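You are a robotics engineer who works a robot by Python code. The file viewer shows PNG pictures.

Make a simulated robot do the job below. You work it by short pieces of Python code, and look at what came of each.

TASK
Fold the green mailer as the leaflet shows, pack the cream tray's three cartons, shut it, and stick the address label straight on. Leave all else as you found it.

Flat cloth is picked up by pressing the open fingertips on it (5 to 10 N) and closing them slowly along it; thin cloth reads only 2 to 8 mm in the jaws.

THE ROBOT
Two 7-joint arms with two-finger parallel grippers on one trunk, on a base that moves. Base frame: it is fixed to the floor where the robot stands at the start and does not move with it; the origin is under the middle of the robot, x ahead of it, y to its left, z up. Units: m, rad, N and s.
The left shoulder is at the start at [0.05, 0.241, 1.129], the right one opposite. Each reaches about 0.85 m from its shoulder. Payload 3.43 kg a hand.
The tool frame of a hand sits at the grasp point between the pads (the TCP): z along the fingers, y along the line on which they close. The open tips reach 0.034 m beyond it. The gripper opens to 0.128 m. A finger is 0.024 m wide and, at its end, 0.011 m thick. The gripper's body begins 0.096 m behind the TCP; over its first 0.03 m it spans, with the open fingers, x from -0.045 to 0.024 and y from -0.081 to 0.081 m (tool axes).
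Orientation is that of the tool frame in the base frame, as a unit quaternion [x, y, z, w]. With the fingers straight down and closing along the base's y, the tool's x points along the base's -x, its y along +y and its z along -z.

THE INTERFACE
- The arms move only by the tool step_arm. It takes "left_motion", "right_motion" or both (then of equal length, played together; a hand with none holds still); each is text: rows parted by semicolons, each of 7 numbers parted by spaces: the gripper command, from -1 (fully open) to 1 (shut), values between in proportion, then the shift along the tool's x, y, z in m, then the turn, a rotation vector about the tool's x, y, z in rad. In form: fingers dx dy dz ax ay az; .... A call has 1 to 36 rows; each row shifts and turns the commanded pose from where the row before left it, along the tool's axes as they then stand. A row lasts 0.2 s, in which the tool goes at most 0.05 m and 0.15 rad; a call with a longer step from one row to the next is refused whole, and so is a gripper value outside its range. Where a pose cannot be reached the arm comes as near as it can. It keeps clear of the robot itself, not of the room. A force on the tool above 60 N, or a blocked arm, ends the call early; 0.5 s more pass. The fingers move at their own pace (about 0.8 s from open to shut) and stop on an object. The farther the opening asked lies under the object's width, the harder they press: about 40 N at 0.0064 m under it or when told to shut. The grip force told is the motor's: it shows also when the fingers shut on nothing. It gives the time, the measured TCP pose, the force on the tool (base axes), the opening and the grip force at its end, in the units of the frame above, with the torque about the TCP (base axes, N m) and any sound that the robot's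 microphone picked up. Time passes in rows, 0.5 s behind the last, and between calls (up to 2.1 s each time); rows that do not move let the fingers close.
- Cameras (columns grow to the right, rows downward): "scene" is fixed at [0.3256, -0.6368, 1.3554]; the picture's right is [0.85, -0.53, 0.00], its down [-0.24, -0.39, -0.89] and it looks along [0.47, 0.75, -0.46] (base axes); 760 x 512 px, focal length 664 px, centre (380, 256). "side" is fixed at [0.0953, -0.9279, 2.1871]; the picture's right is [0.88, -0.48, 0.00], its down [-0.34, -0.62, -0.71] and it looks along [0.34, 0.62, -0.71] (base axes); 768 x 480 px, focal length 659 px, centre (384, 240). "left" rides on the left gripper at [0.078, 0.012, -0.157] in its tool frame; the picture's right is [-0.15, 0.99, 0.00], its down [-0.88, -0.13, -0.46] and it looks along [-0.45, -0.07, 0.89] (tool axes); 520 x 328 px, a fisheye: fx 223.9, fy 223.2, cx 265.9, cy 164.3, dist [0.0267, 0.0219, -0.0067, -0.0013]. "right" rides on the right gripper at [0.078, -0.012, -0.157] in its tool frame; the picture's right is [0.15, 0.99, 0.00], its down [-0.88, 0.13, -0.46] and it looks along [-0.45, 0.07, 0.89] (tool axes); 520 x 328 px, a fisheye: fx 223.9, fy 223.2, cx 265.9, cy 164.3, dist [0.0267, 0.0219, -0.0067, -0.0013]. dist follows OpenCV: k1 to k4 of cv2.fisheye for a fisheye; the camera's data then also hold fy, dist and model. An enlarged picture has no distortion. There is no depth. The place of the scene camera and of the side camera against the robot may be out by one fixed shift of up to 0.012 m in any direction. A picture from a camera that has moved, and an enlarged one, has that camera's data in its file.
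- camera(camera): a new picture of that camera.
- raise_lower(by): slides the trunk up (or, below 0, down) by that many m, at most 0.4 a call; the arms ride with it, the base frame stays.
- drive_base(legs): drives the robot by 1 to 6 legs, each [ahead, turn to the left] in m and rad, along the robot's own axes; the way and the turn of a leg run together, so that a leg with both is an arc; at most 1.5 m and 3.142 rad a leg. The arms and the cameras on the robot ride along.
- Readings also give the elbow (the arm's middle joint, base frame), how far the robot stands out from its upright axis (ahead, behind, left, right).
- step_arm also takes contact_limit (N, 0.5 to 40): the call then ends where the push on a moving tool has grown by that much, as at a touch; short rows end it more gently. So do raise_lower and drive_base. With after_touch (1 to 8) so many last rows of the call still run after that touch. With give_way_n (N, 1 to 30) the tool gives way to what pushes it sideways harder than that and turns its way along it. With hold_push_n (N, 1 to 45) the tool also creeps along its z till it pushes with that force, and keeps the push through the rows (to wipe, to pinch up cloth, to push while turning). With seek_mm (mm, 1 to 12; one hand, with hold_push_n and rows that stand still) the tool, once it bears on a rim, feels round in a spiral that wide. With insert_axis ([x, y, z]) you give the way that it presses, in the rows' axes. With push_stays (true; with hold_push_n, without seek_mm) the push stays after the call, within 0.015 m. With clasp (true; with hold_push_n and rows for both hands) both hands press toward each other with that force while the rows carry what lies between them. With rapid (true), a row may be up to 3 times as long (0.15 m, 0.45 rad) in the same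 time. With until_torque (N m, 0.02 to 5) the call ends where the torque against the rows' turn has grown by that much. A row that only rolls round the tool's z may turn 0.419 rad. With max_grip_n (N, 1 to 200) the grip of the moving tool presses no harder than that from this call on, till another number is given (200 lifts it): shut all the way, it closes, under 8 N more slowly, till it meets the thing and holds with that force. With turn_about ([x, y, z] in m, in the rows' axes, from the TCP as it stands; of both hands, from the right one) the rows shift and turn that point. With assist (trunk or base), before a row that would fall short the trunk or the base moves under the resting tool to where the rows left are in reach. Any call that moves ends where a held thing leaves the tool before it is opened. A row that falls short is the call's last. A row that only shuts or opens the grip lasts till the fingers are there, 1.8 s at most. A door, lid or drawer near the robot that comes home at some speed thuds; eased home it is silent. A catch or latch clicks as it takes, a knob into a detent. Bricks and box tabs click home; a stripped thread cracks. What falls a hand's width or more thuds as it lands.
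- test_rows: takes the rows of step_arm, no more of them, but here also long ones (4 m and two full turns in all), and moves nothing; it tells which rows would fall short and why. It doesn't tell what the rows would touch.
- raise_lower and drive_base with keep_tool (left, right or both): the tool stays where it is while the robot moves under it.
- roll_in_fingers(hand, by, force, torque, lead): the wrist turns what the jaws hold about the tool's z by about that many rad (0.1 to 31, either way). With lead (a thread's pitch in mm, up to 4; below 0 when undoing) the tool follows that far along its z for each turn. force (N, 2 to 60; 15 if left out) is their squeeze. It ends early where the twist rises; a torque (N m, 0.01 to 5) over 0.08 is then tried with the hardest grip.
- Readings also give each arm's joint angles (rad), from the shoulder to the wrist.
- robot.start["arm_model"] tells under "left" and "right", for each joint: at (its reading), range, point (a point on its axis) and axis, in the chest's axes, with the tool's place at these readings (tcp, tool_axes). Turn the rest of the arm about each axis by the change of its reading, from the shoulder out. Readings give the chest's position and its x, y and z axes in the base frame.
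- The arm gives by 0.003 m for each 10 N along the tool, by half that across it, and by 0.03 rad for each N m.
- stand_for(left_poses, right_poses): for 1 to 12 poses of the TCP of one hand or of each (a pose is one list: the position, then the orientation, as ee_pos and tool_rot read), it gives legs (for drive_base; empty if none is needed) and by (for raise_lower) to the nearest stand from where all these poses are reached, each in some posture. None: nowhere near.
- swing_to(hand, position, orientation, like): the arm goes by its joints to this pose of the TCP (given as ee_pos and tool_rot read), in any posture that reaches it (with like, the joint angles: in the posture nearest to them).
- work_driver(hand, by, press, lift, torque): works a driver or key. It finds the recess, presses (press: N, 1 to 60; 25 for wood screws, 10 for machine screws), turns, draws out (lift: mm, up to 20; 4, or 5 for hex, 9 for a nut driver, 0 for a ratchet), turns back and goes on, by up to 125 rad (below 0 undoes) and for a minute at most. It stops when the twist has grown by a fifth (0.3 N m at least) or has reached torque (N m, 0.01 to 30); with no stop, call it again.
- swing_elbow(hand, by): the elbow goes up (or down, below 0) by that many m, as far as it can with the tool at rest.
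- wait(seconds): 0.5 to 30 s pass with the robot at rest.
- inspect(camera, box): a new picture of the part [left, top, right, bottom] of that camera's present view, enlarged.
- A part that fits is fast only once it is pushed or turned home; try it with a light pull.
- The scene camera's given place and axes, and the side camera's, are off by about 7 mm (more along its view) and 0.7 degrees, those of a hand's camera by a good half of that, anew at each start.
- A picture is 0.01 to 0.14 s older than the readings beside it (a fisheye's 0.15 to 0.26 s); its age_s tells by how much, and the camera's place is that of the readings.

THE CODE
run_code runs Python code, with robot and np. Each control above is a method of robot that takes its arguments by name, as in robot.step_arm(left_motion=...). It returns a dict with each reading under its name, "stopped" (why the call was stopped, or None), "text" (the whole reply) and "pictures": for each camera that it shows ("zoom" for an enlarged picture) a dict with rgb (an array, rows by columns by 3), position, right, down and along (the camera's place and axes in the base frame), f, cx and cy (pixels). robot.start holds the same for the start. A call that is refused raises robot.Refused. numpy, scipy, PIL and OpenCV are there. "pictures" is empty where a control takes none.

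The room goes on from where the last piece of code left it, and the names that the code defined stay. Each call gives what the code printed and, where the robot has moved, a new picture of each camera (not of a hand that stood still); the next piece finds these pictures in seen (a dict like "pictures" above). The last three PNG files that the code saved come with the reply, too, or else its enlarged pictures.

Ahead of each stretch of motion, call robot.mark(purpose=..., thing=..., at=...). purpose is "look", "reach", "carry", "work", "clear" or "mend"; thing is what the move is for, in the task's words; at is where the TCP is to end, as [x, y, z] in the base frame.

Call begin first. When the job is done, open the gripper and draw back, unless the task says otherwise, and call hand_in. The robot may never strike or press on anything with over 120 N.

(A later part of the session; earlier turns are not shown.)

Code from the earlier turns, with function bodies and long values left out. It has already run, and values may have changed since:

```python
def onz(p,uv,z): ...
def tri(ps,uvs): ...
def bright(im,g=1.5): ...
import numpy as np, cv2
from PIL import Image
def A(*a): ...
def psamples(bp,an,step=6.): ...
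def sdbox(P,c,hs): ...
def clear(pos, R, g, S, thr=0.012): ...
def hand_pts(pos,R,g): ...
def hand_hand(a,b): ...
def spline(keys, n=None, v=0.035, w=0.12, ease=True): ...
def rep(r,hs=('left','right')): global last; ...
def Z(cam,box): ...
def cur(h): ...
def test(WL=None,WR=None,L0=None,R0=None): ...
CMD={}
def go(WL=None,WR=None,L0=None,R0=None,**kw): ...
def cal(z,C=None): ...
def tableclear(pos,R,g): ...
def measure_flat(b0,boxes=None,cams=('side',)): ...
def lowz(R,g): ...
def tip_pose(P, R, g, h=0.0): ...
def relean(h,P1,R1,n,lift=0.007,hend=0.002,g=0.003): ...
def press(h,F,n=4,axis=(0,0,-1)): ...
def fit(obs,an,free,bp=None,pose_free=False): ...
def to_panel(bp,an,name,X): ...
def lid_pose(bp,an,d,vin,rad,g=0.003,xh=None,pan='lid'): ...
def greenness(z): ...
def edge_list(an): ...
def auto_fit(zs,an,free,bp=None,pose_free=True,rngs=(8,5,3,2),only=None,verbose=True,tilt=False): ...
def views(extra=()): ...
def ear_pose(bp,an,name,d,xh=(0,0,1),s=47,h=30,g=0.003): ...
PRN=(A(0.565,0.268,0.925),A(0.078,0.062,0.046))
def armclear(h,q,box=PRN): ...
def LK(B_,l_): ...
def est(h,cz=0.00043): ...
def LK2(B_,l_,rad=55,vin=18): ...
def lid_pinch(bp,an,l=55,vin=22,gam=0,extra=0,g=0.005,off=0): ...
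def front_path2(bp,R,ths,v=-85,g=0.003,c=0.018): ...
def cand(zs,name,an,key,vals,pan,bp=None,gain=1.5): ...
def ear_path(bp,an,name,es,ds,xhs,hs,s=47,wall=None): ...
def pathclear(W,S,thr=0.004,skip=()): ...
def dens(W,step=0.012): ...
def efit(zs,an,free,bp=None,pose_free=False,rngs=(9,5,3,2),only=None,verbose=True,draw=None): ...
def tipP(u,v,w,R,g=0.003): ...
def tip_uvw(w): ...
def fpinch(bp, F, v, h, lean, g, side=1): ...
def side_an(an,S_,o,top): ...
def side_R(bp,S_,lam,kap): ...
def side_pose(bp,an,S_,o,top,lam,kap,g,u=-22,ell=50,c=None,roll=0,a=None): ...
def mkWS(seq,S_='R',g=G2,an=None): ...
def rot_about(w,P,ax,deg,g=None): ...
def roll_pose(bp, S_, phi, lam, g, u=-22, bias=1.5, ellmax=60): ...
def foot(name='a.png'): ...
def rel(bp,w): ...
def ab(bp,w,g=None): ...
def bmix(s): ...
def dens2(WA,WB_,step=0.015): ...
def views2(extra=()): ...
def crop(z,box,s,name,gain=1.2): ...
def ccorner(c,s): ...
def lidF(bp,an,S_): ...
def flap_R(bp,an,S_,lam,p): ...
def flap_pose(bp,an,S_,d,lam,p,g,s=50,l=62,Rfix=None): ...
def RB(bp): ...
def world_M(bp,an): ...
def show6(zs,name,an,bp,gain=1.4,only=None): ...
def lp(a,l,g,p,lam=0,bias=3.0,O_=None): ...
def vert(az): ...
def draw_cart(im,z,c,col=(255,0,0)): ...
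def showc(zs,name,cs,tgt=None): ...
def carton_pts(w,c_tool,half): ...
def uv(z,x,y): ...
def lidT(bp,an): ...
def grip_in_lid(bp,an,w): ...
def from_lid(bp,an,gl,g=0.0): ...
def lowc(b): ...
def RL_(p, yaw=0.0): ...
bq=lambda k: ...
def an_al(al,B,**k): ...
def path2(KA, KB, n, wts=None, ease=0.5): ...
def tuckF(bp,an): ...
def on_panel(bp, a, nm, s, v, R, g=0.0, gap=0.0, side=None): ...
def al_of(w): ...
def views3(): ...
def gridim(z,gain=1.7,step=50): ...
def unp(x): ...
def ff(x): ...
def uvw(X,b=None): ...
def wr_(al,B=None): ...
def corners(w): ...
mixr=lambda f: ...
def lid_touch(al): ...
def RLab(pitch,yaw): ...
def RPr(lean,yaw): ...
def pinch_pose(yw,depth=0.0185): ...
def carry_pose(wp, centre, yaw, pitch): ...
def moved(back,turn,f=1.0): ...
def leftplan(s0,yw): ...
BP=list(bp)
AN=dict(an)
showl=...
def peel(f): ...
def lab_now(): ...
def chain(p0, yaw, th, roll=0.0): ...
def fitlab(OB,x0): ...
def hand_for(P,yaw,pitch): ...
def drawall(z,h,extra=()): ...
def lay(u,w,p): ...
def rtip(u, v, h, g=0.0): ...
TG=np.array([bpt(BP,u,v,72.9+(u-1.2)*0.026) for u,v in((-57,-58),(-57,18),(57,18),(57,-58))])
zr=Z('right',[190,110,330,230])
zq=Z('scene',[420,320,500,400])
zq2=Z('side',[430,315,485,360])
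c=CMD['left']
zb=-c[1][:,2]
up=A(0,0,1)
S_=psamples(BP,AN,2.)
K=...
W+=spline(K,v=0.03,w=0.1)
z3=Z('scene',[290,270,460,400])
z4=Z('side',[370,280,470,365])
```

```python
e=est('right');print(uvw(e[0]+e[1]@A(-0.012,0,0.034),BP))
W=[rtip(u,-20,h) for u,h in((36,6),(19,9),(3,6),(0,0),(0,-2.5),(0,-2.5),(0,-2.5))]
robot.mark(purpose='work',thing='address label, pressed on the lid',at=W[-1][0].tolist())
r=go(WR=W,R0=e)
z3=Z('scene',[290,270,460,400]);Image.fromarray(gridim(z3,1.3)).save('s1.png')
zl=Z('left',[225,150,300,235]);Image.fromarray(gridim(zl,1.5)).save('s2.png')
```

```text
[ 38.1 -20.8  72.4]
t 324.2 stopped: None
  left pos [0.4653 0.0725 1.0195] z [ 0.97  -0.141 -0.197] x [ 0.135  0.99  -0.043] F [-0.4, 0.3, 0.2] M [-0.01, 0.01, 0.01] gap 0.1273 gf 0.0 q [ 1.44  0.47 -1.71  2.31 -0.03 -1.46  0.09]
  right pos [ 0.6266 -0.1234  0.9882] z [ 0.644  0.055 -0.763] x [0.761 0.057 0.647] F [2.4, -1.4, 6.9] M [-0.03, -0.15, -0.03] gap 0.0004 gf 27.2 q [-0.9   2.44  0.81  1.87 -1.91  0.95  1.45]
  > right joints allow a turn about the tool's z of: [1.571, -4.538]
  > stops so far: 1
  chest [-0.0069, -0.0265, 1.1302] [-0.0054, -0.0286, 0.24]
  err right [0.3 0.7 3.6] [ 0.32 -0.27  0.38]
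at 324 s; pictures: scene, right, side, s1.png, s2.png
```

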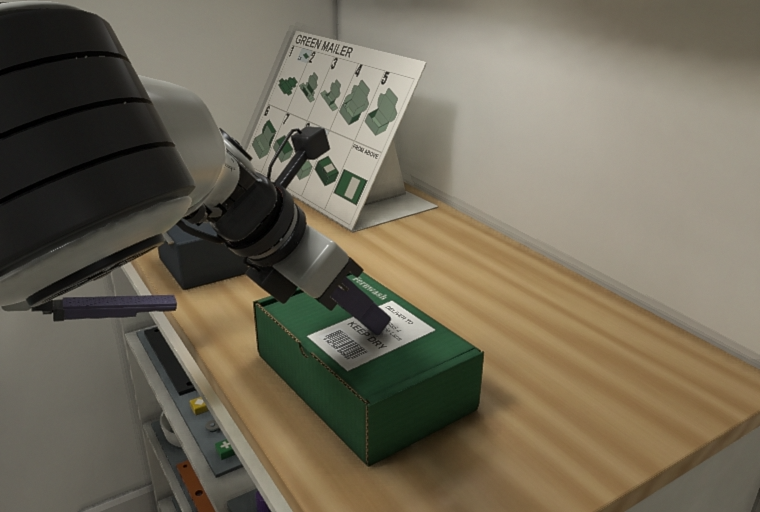

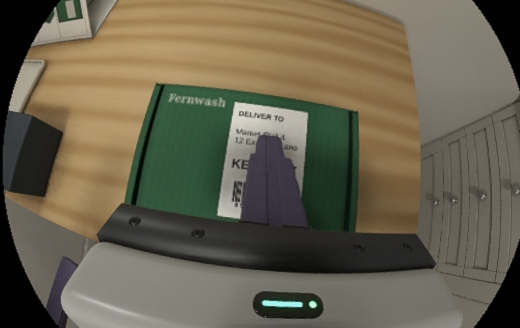

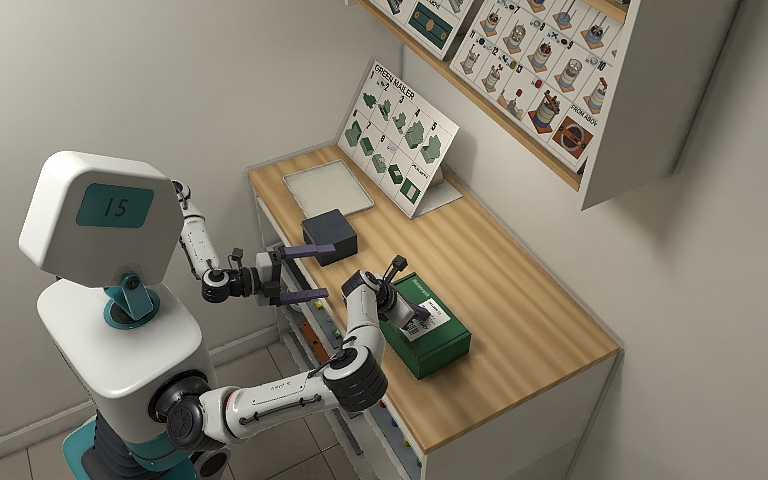

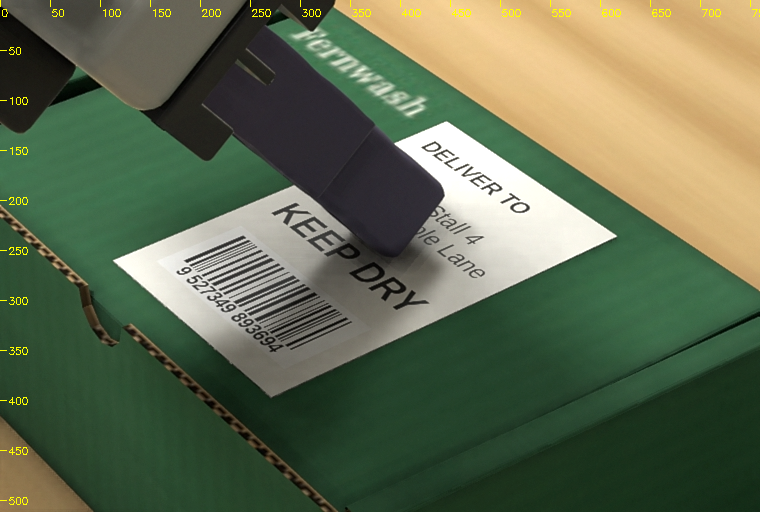

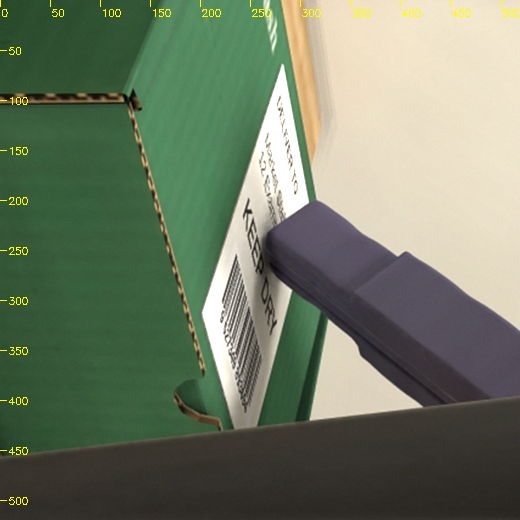

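```python
W=[rtip(u,-20,h) for u,h in((-3,6),(-22,9),(-40,6),(-43,0),(-43,-3),(-43,-3),(-43,-3))]
robot.mark(purpose='work',thing='address label, pressed on the lid',at=W[-1][0].tolist())
r=go(WR=W,R0=CMD['right'])
za_=Z('scene',[290,270,460,400])
W=[rtip(u,-20,-3) for u in(-40,-35,-31)]
robot.mark(purpose='work',thing='address label, smoothed down',at=rtip(48,-20,0)[0].tolist())
r=go(WR=W,R0=CMD['right'])
z3=Z('scene',[290,270,460,400]);Image.fromarray(np.hstack([gridim(za_,1.3),gridim(z3,1.3)])).save('s1.png')
print(uvw(cur('right')[0]+cur('right')[1]@A(-0.012,0,0.034),BP))
```

```text
t 325.7 stopped: None
  left pos [0.4651 0.0724 1.0196] z [ 0.97  -0.141 -0.197] x [ 0.135  0.99  -0.043] F [0.4, 0.8, 0.1] M [0.0, 0.0, 0.02] gap 0.1273 gf 0.1 q [ 1.44  0.47 -1.71  2.31 -0.03 -1.46  0.09]
  right pos [ 0.5845 -0.1281  0.9864] z [ 0.643  0.054 -0.764] x [0.762 0.055 0.645] F [-0.7, -0.5, 7.9] M [0.0, -0.06, 0.01] gap 0.0004 gf 27.0 q [-0.84  2.4   0.79  2.04 -1.96  1.    1.56]
  > right joints allow a turn about the tool's z of: [1.571, -4.538]
  > stops so far: 1
  chest [-0.0071, -0.0274, 1.1318] [-0.0054, -0.0286, 0.24]
  err right [ 1.  -0.9  3.4] [ 0.36 -0.16  0.27]
t 326.7 stopped: None
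  left pos [0.4648 0.0723 1.0199] z [ 0.97  -0.142 -0.196] x [ 0.136  0.99  -0.044] F [-0.4, -0.1, 0.2] M [-0.01, -0.02, -0.02] gap 0.1273 gf 0.0 q [ 1.44  0.47 -1.71  2.31 -0.03 -1.46  0.09]
  right pos [ 0.595  -0.1277  0.9866] z [ 0.638  0.055 -0.768] x [0.766 0.057 0.64 ] F [-4.0, -1.6, 7.6] M [-0.07, 0.03, -0.04] gap 0.0004 gf 27.7 q [-0.86  2.4   0.81  2.   -1.95  1.    1.52]
  > right joints allow a turn about the tool's z of: [1.571, -4.538]
  > stops so far: 1
  chest [-0.0072, -0.0268, 1.1314] [-0.0054, -0.0286, 0.24]
  err right [-0.4 -1.4  3.3] [0.3  0.24 0.38]
[-31.7 -21.   72.3]
at 327 s; pictures: scene, right, side, s1.png
```

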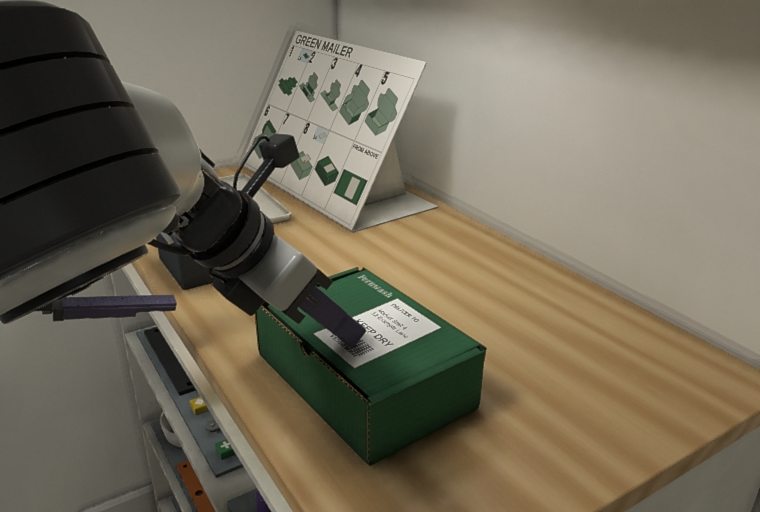

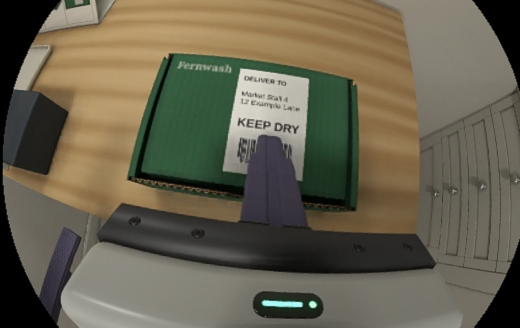

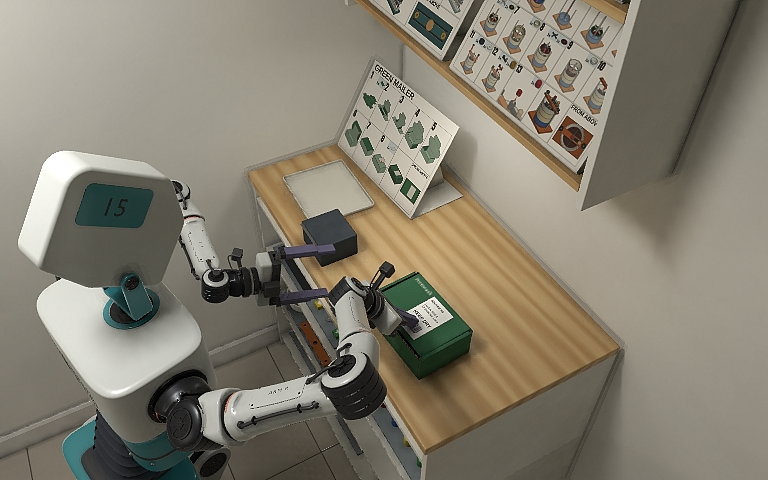

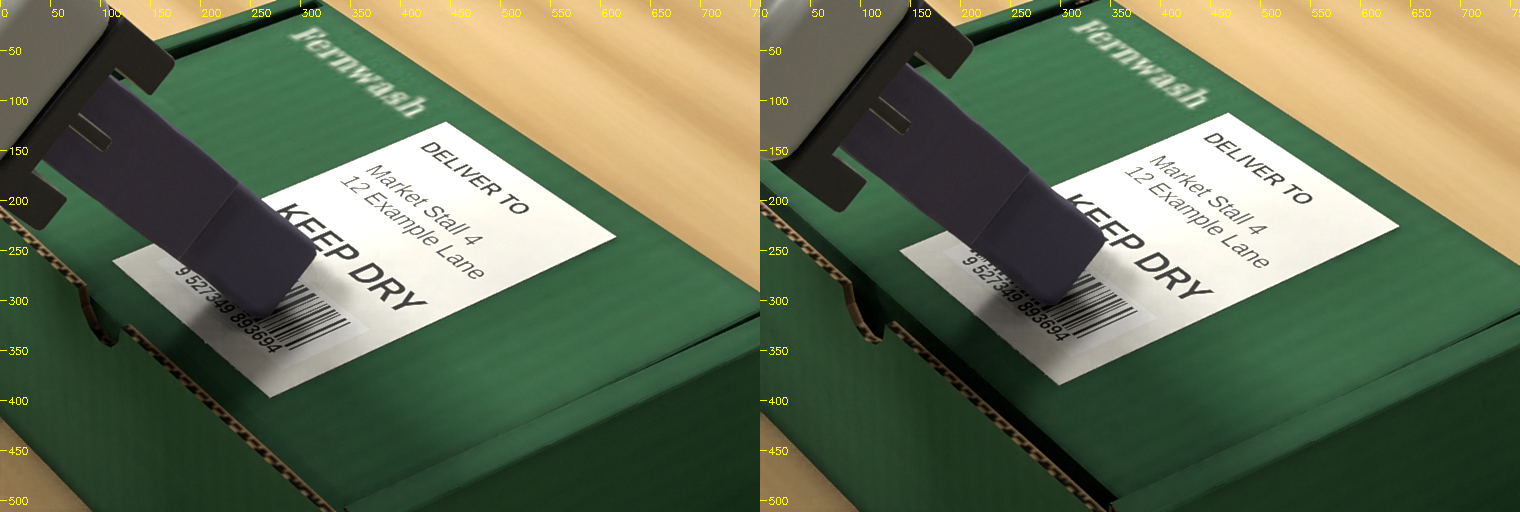

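```python
W=[rtip(u,-20,-3) for u in(-33.5,-36.5,-39,-40.2)]
robot.mark(purpose='mend',thing="mailer's lid, drawn back against the front wall",at=W[-1][0].tolist())
r=go(WR=W,R0=CMD['right'])
z3=Z('scene',[290,270,460,400]);Image.fromarray(np.hstack([gridim(za_,1.3),gridim(z3,1.3)])).save('s1.png')
zr=Z('right',[110,30,380,230]);zq=Z('scene',[340,310,500,480]);Image.fromarray(np.hstack([bright(zr['rgb'],1.5)[:512],bright(zq['rgb'],1.7)[:512]])).save('s2.png')
print(uvw(cur('right')[0]+cur('right')[1]@A(-0.012,0,0.034),BP))
```

```text
t 327.7 stopped: None
  left pos [0.4654 0.0725 1.0196] z [ 0.97  -0.139 -0.197] x [ 0.133  0.99  -0.045] F [-0.3, 0.6, -0.5] M [0.01, -0.01, -0.02] gap 0.1273 gf 0.0 q [ 1.44  0.47 -1.71  2.31 -0.03 -1.46  0.09]
  right pos [ 0.5893 -0.1259  0.9858] z [ 0.646  0.054 -0.762] x [0.76  0.055 0.648] F [3.2, 0.0, 6.6] M [0.02, -0.19, -0.02] gap 0.0004 gf 27.2 q [-0.86  2.4   0.81  2.03 -1.97  1.    1.56]
  > right joints allow a turn about the tool's z of: [1.571, -4.538]
  > stops so far: 1
  chest [-0.007, -0.0281, 1.1318] [-0.0054, -0.0286, 0.24]
  err right [3.  1.1 2.7] [ 0.36 -0.37  0.27]
[-36.8 -18.9  71.6]
at 328 s; pictures: scene, right, side, s1.png, s2.png
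```

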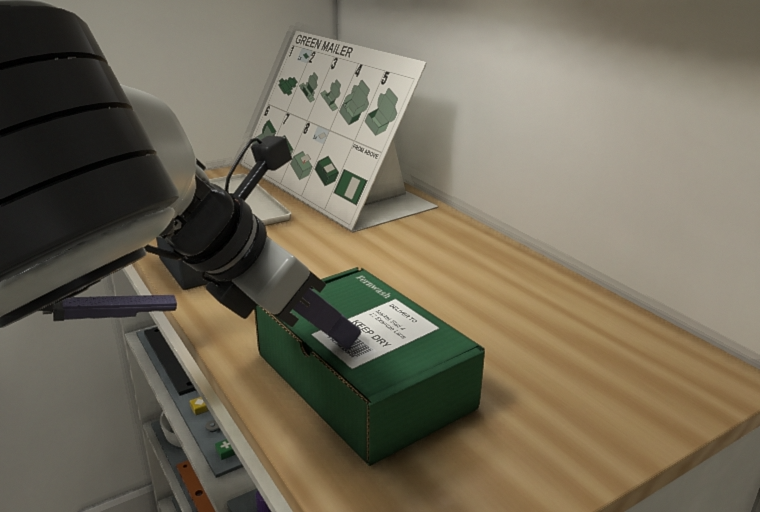

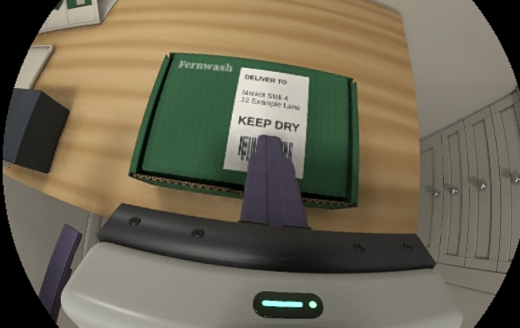

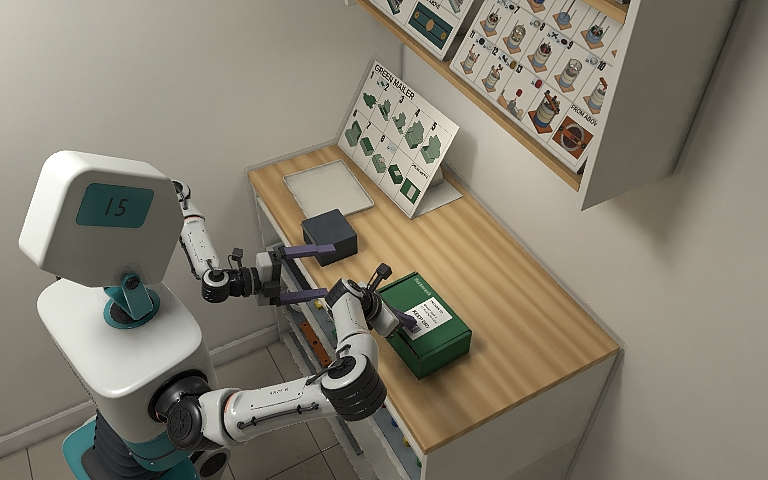

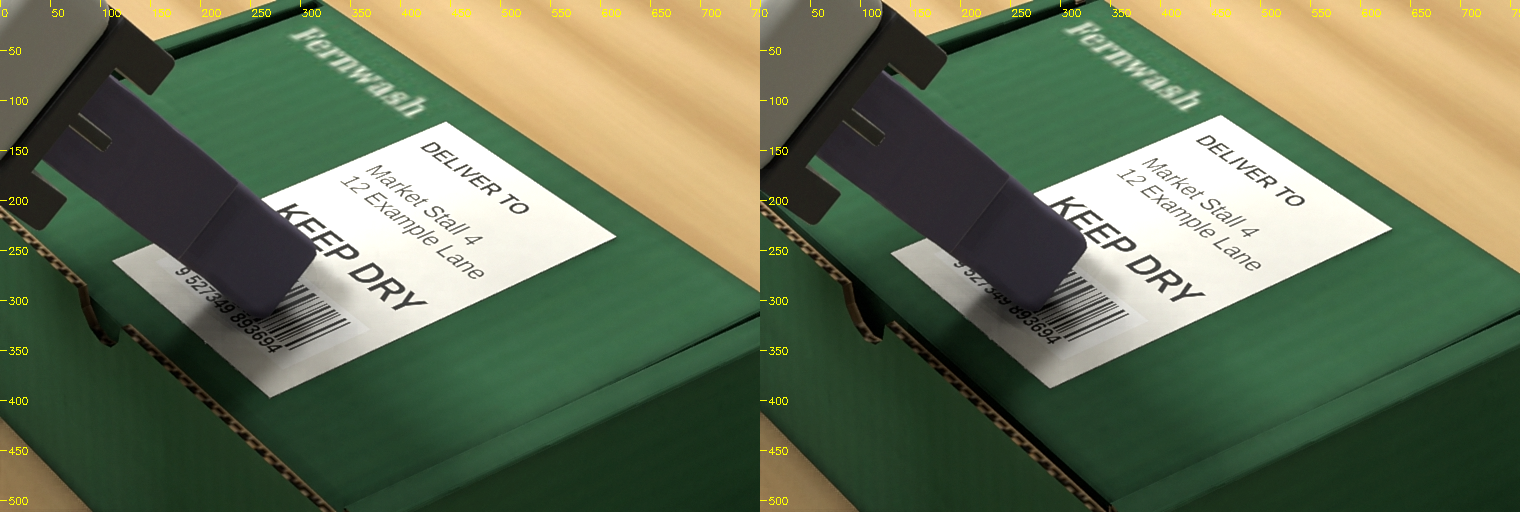

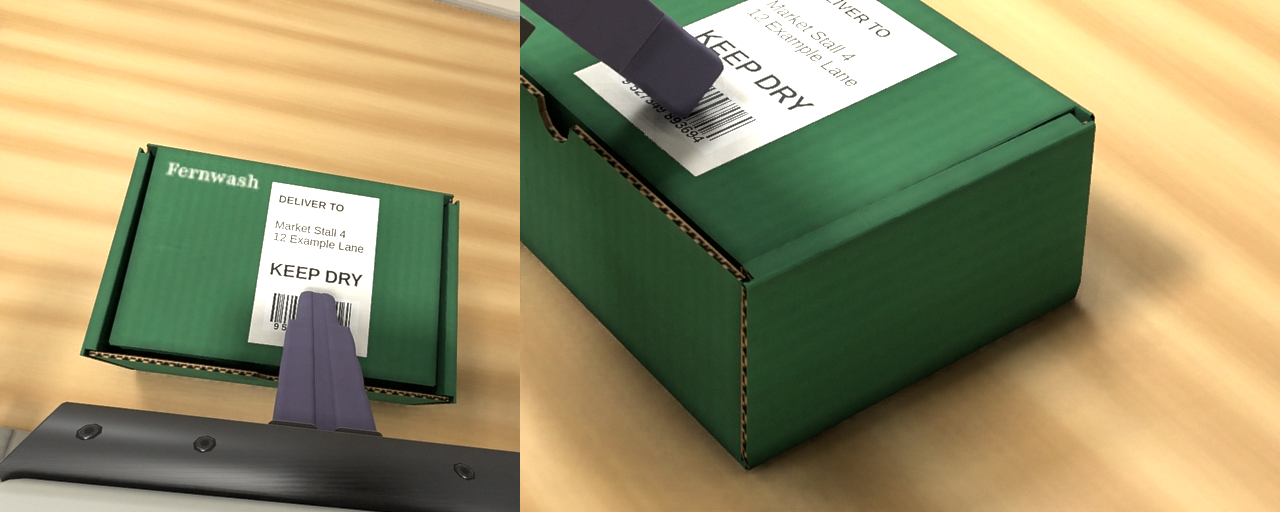

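```python
W=[rtip(u,-20,h) for u,h in((-37,5),(-20,10),(10,11),(36,8),(45,3),(46,-2.5),(46,-3),(44.5,-3),(42,-3),(40,-3),(39,-3))]
robot.mark(purpose='mend',thing="address label's far end and the mailer's lid",at=W[-1][0].tolist())
r=go(WR=W,R0=CMD['right'])
z3=Z('scene',[290,270,460,400]);Image.fromarray(np.hstack([gridim(za_,1.3),gridim(z3,1.3)])).save('s1.png')
zq=Z('scene',[340,310,500,480]);Image.fromarray(bright(zq['rgb'],1.7)).save('s2.png')
print(uvw(cur('right')[0]+cur('right')[1]@A(-0.012,0,0.034),BP))
```

```text
t 330.2 stopped: None
  left pos [0.4653 0.0726 1.0196] z [ 0.97  -0.139 -0.197] x [ 0.133  0.99  -0.045] F [-0.6, 0.4, 0.5] M [0.01, 0.0, -0.01] gap 0.1273 gf 0.1 q [ 1.44  0.47 -1.71  2.31 -0.03 -1.46  0.09]
  right pos [ 0.6693 -0.1198  0.9875] z [ 0.651  0.052 -0.757] x [0.755 0.055 0.653] F [3.9, -0.3, 8.9] M [0.01, -0.23, 0.01] gap 0.0004 gf 26.8 q [-0.96  2.49  0.83  1.7  -1.86  0.89  1.34]
  > right joints allow a turn about the tool's z of: [1.745, -4.363]
  > stops so far: 1
  chest [-0.0072, -0.028, 1.1317] [-0.0054, -0.0286, 0.24]
  err right [4.1 1.5 2.4] [ 0.27 -0.74  0.23]
[ 43.6 -18.6  73.4]
at 330 s; pictures: scene, right, side, s1.png, s2.png
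```

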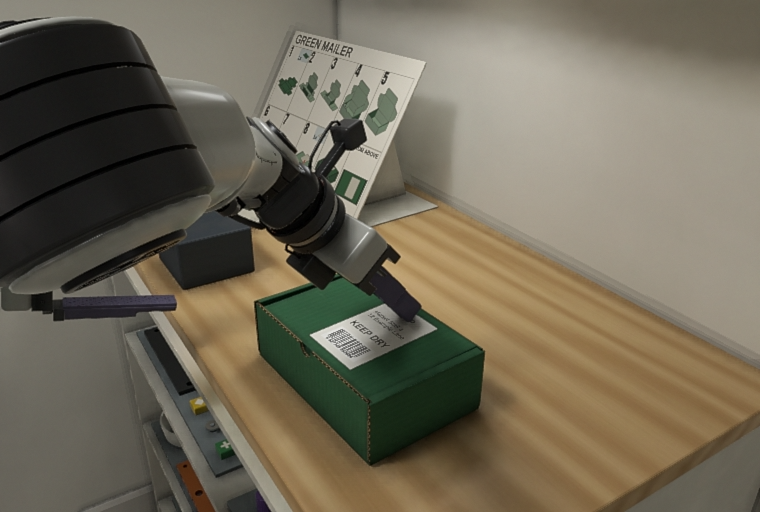

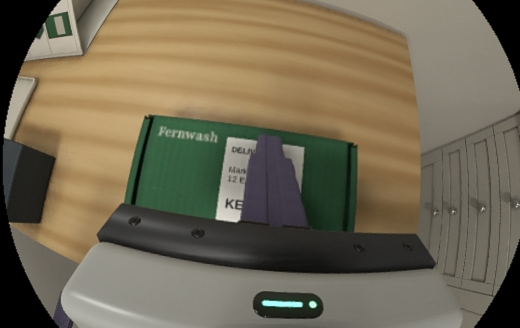

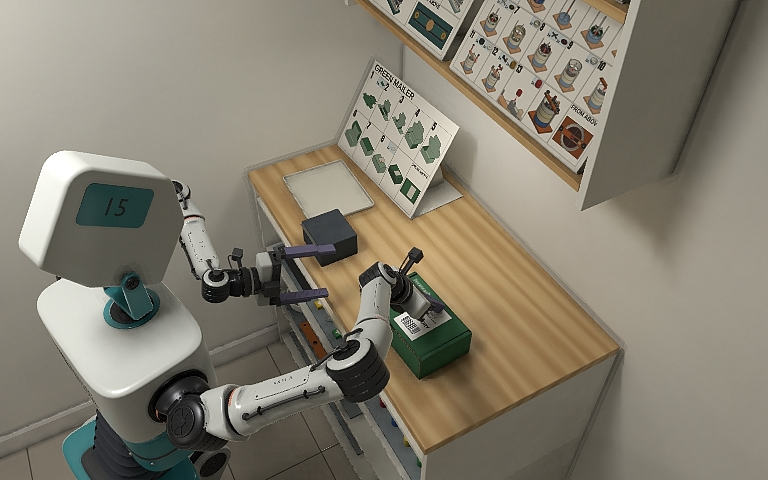

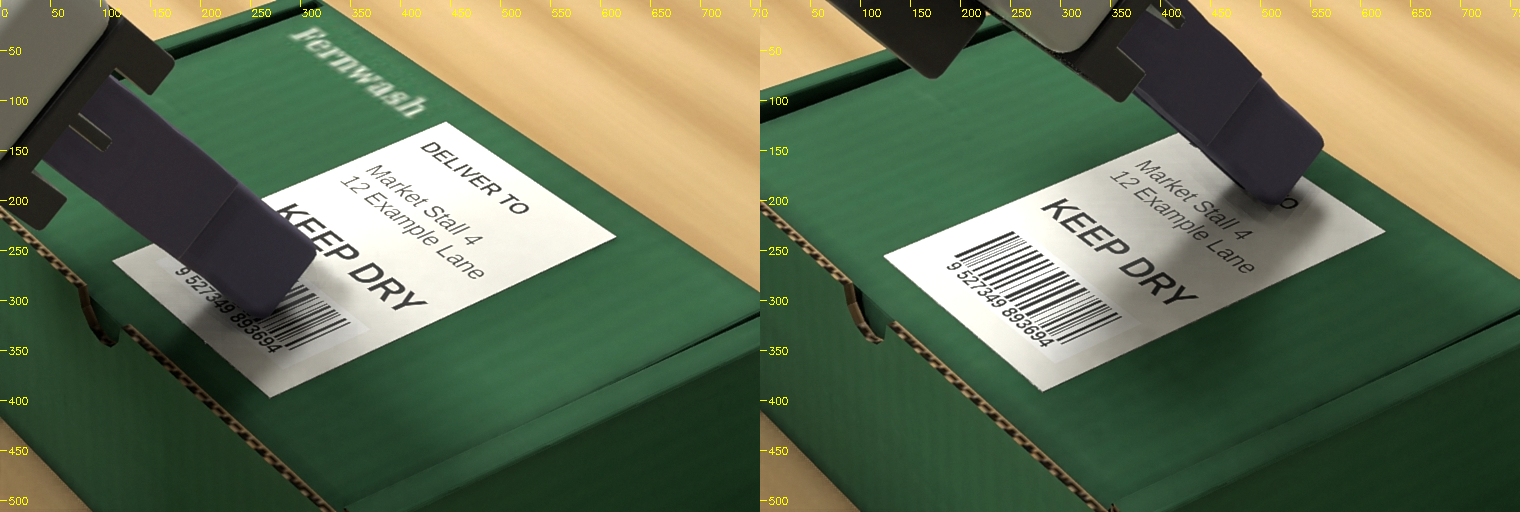

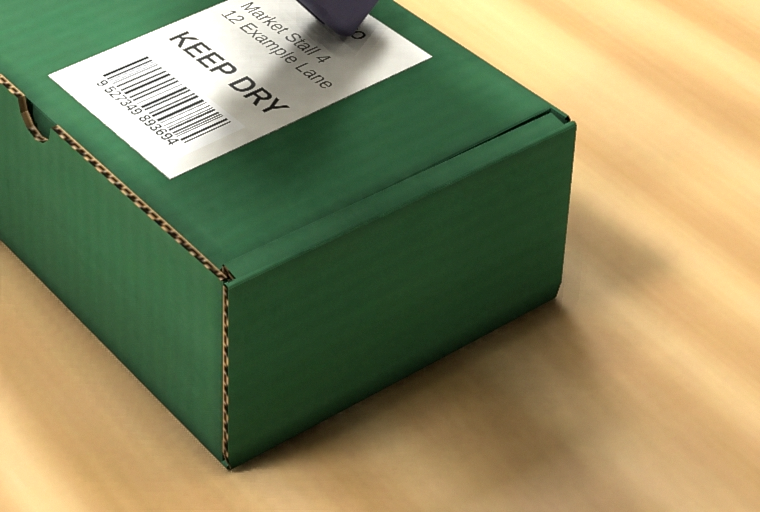

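```python
W1=[rtip(u,-20,-3) for u in(38,37,36.5)]
K=[W1[-1],rtip(38,-20,20),rtip(20,-45,75,0.03),rtip(-40,-110,115,0.10),rtip(-75,-150,125,0.128)]
W2=spline(K,v=0.032,w=0.1)
print(len(W2),min(hand_hand(cur('left'),w)[0] for w in W2),pathclear(dens(W2,0.006),psamples(BP,AN,3.),0.008))
t_=test(WR=W1+W2,R0=CMD['right'])
if 'every row' in t_['text']:
    robot.mark(purpose='mend',thing="mailer's lid, drawn against the front wall",at=W1[-1][0].tolist())
    r=go(WR=W1,R0=CMD['right'])
    robot.mark(purpose='clear',thing='labelled green mailer',at=W2[-1][0].tolist())
    r=go(WR=W2,R0=CMD['right'])
    zq=Z('scene',[240,250,500,480]);zs_=Z('side',[355,262,485,390]);zl=Z('left',[180,100,330,260])
    Image.fromarray(gridim(zq,1.4)).save('s1.png');Image.fromarray(gridim(zs_,1.4)).save('s2.png');Image.fromarray(gridim(zl,1.4)).save('s3.png')
```

```text
9 112 []
TEST: every row is in reach
t 331.0 stopped: None
  left pos [0.4653 0.0725 1.0196] z [ 0.97  -0.139 -0.197] x [ 0.133  0.99  -0.045] F [-0.3, 0.4, 0.6] M [-0.01, 0.0, 0.01] gap 0.1273 gf 0.1 q [ 1.44  0.47 -1.71  2.31 -0.03 -1.46  0.09]
  right pos [ 0.6666 -0.1217  0.9883] z [ 0.651  0.055 -0.757] x [0.755 0.056 0.653] F [3.2, -0.3, 9.2] M [-0.01, -0.27, 0.03] gap 0.0004 gf 27.1 q [-0.96  2.49  0.83  1.71 -1.86  0.9   1.35]
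  > right joints allow a turn about the tool's z of: [1.745, -4.363]
  > stops so far: 1
  chest [-0.0072, -0.0281, 1.1317] [-0.0054, -0.0286, 0.24]
  err right [ 3.8 -0.2  3.2] [ 0.34 -0.74  0.38]
t 333.2 stopped: None
  left pos [0.466  0.0735 1.0195] z [ 0.97  -0.139 -0.197] x [ 0.133  0.99  -0.045] F [0.3, -0.2, -0.2] M [0.01, -0.01, -0.01] gap 0.1273 gf 0.0 q [ 1.44  0.47 -1.71  2.31 -0.03 -1.46  0.09]
  right pos [ 0.561  -0.2596  1.1083] z [ 0.638  0.056 -0.768] x [0.766 0.061 0.64 ] F [-0.2, 0.4, 0.2] M [0.01, -0.04, 0.0] gap 0.1277 gf 0.1 q [-0.43  1.94  0.81  2.06 -1.66  1.27  0.95]
  > right joints allow a turn about the tool's z of: [1.92, -3.84]
  > stops so far: 1
  chest [-0.0067, -0.0282, 1.1319] [-0.0054, -0.0286, 0.24]
  err right [ 0.1 -0.4 -1.9] [0.23 0.2  0.6 ]
at 333 s; pictures: scene, right, side, s1.png, s2.png, s3.png
```

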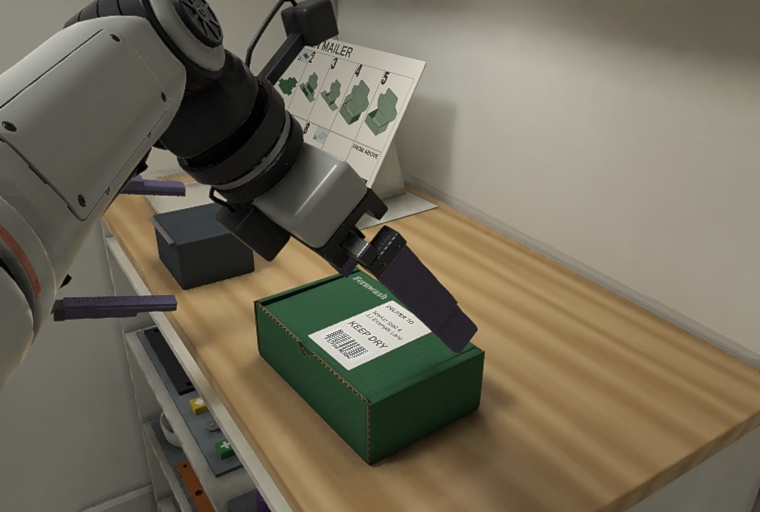

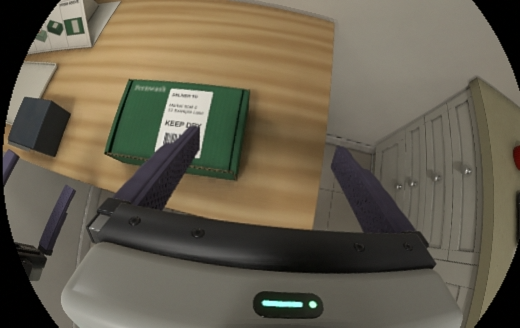

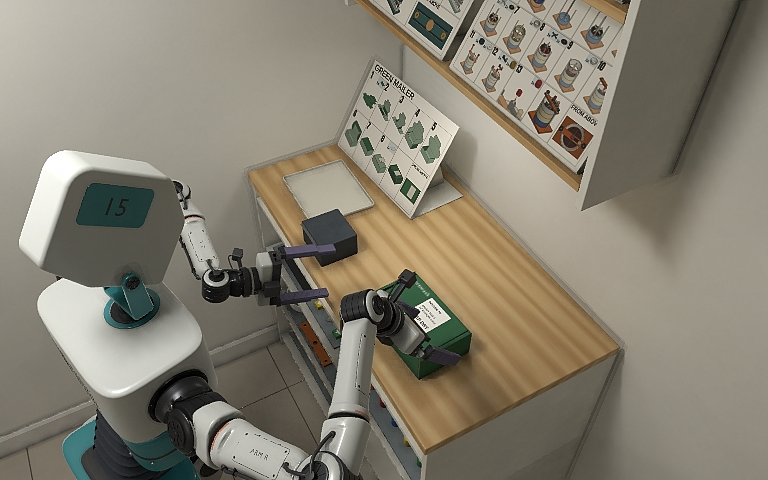

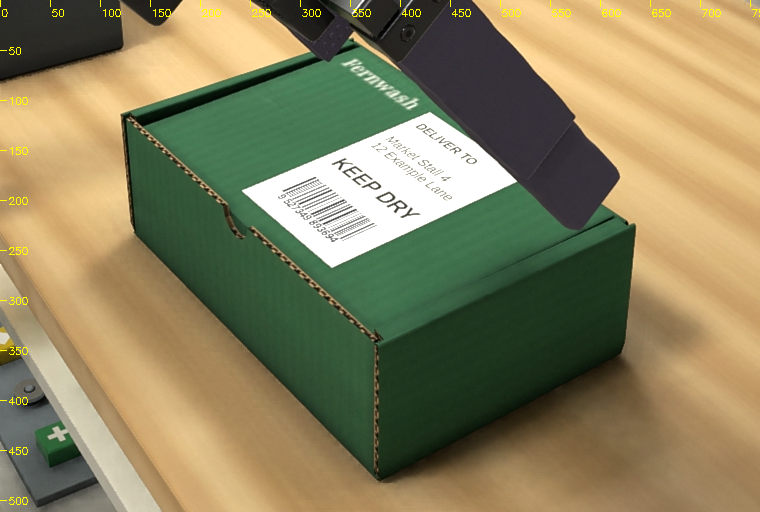

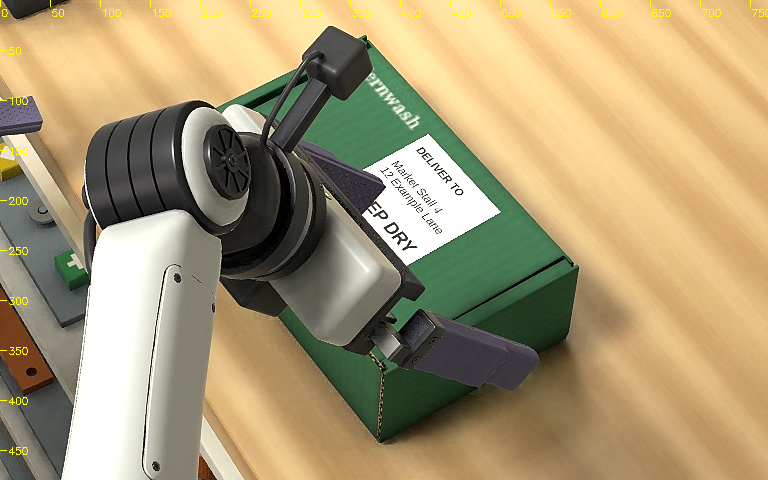

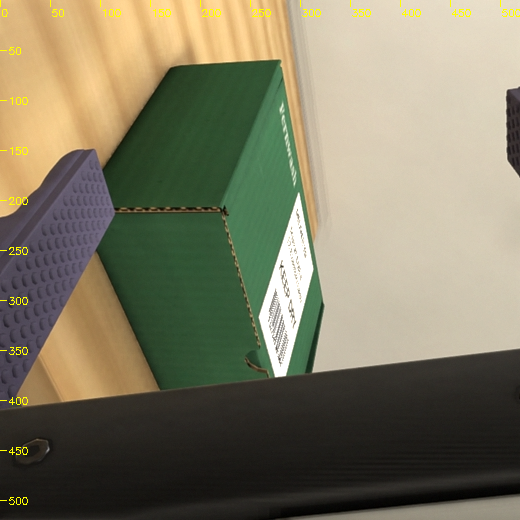

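```python
r=rep(robot.wait(seconds=3))
zq2=Z('scene',[240,250,500,480]);zs2_=Z('side',[355,262,485,390]);zr=Z('right',[90,60,270,200])
print('change',np.abs(cv2.GaussianBlur(zq2['rgb'].astype(np.float32),(0,0),2)-cv2.GaussianBlur(zq['rgb'].astype(np.float32),(0,0),2))[110:490,110:640].max())
an,bp=efit([zq2,zs2_,Z('left',[180,100,330,260])],AN,['F'],bp=BP,pose_free=True,rngs=(4,3,2),only=['F','oR','oL'])
def onlid(z,uv):
    X=onz(cal(z),uv,0.8805+0.073)
    for i in range(3): X=onz(cal(z),uv,0.8805+(72.9+(uvw(X,bp)[0]-1.2)*0.026)/1000)
    return uvw(X,bp)
P=[onlid(zq2,(242,190)),onlid(zq2,(331,267)),onlid(zs2_,(501,212)),onlid(zs2_,(428,134))];print([p.tolist() for p in P],np.mean(P,0))
print('skew',np.degrees(np.arctan2(P[3][1]-P[0][1],P[3][0]-P[0][0])).round(1),np.degrees(np.arctan2(P[2][1]-P[1][1],P[2][0]-P[1][0])).round(1),np.degrees(np.arctan2(P[1][0]-P[0][0],P[0][1]-P[1][1])).round(1))
Image.fromarray(bright(zr['rgb'],1.4)).save('s1.png')
now=robot.camera(camera='side')['pictures']['side']['rgb'];st_=robot.start['pictures']['side']['rgb']
Image.fromarray(np.hstack([cv2.resize(i[40:460,230:640],None,fx=1.8,fy=1.8,interpolation=cv2.INTER_CUBIC) for i in(st_,now)])).save('s2.png')
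```

```text
t 336.2 stopped: None
  left pos [0.466  0.0735 1.0194] z [ 0.97  -0.139 -0.197] x [ 0.133  0.99  -0.045] F [-0.4, 0.1, 0.7] M [0.0, 0.01, 0.0] gap 0.1273 gf 0.0 q [ 1.44  0.47 -1.71  2.31 -0.03 -1.46  0.09]
  right pos [ 0.561  -0.2592  1.1087] z [ 0.637  0.056 -0.768] x [0.766 0.061 0.64 ] F [0.1, -0.2, -0.9] M [0.0, -0.02, -0.02] gap 0.1277 gf 0.1 q [-0.43  1.94  0.81  2.06 -1.66  1.27  0.95]
  > stops so far: 1
  chest [-0.0067, -0.0282, 1.1319] [-0.0054, -0.0286, 0.24]
change 45.776688
{'F': 92.0} [ 0.6373 -0.1062  0.8805  3.9597] {'F': (29, 0.3), 'oL': (21, 0.3), 'oR': (27, 0.4)}
[[-55.3, 22.6, 71.4], [-54.8, -53.4, 71.4], [60.2, -52.1, 74.4], [58.9, 24.4, 74.4]] [  2.25  -14.625  72.9  ]
skew 0.9 0.6 0.4
at 336 s; pictures: scene, side, s1.png, s2.png
```

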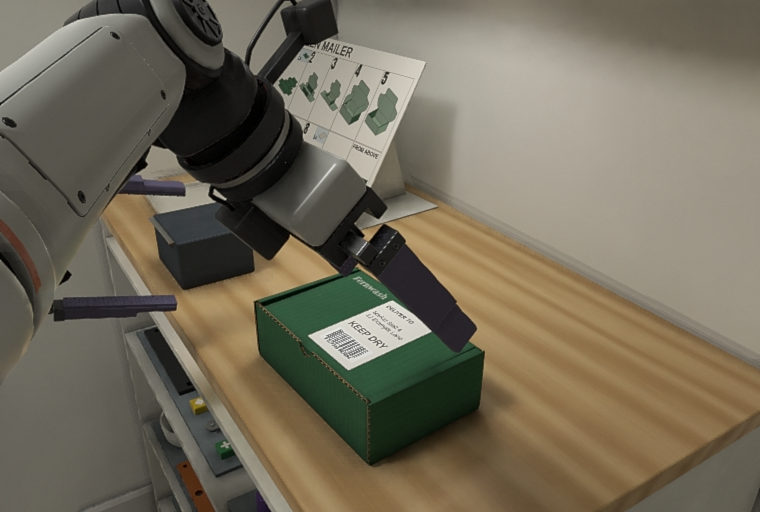

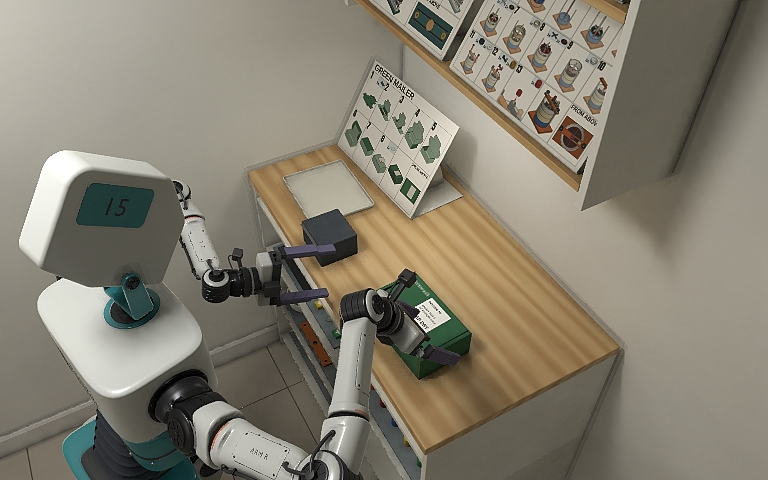

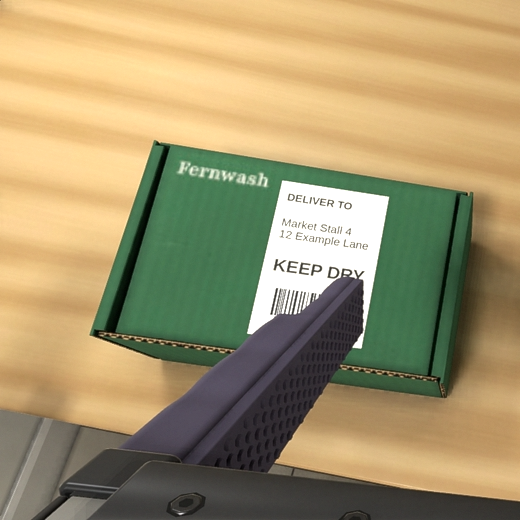

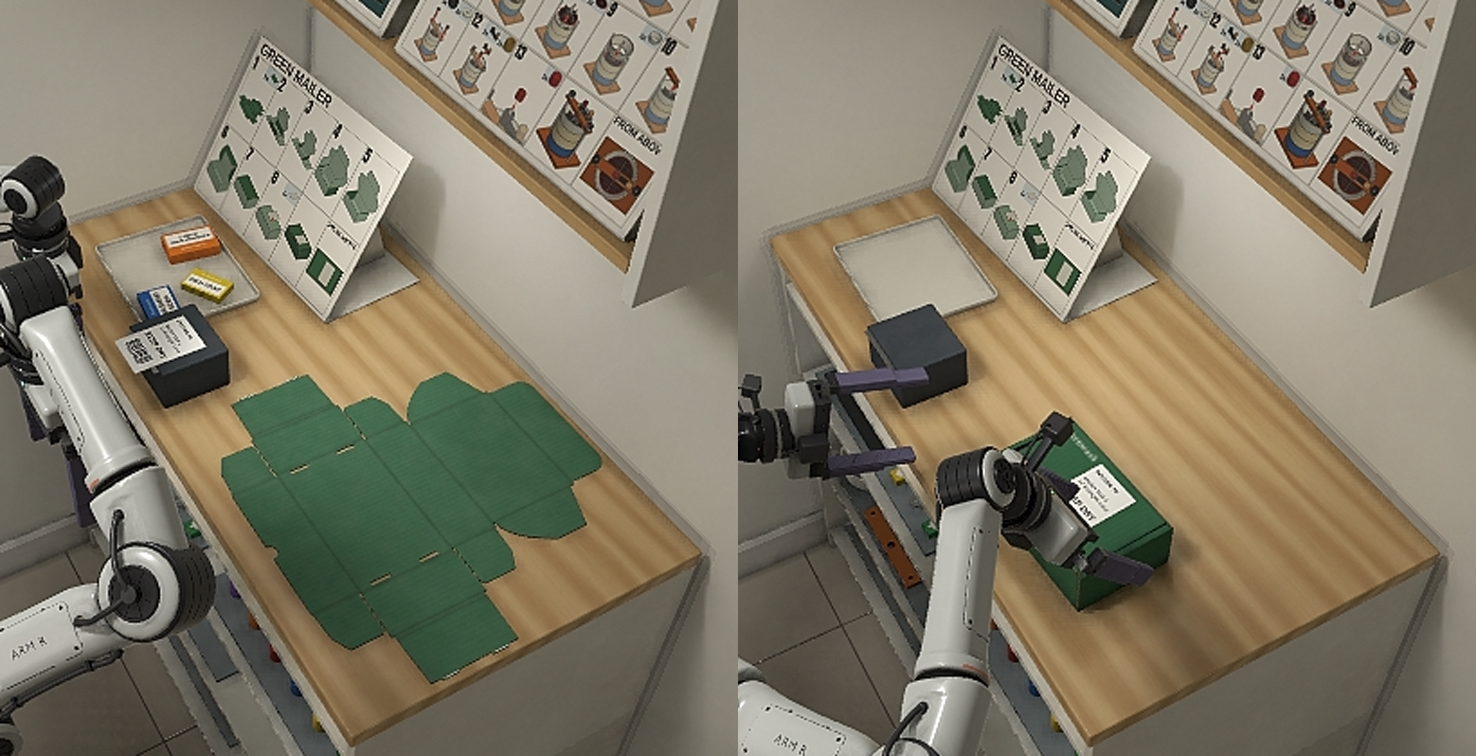

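Request:
hand_in()

```text
Handed in.
```

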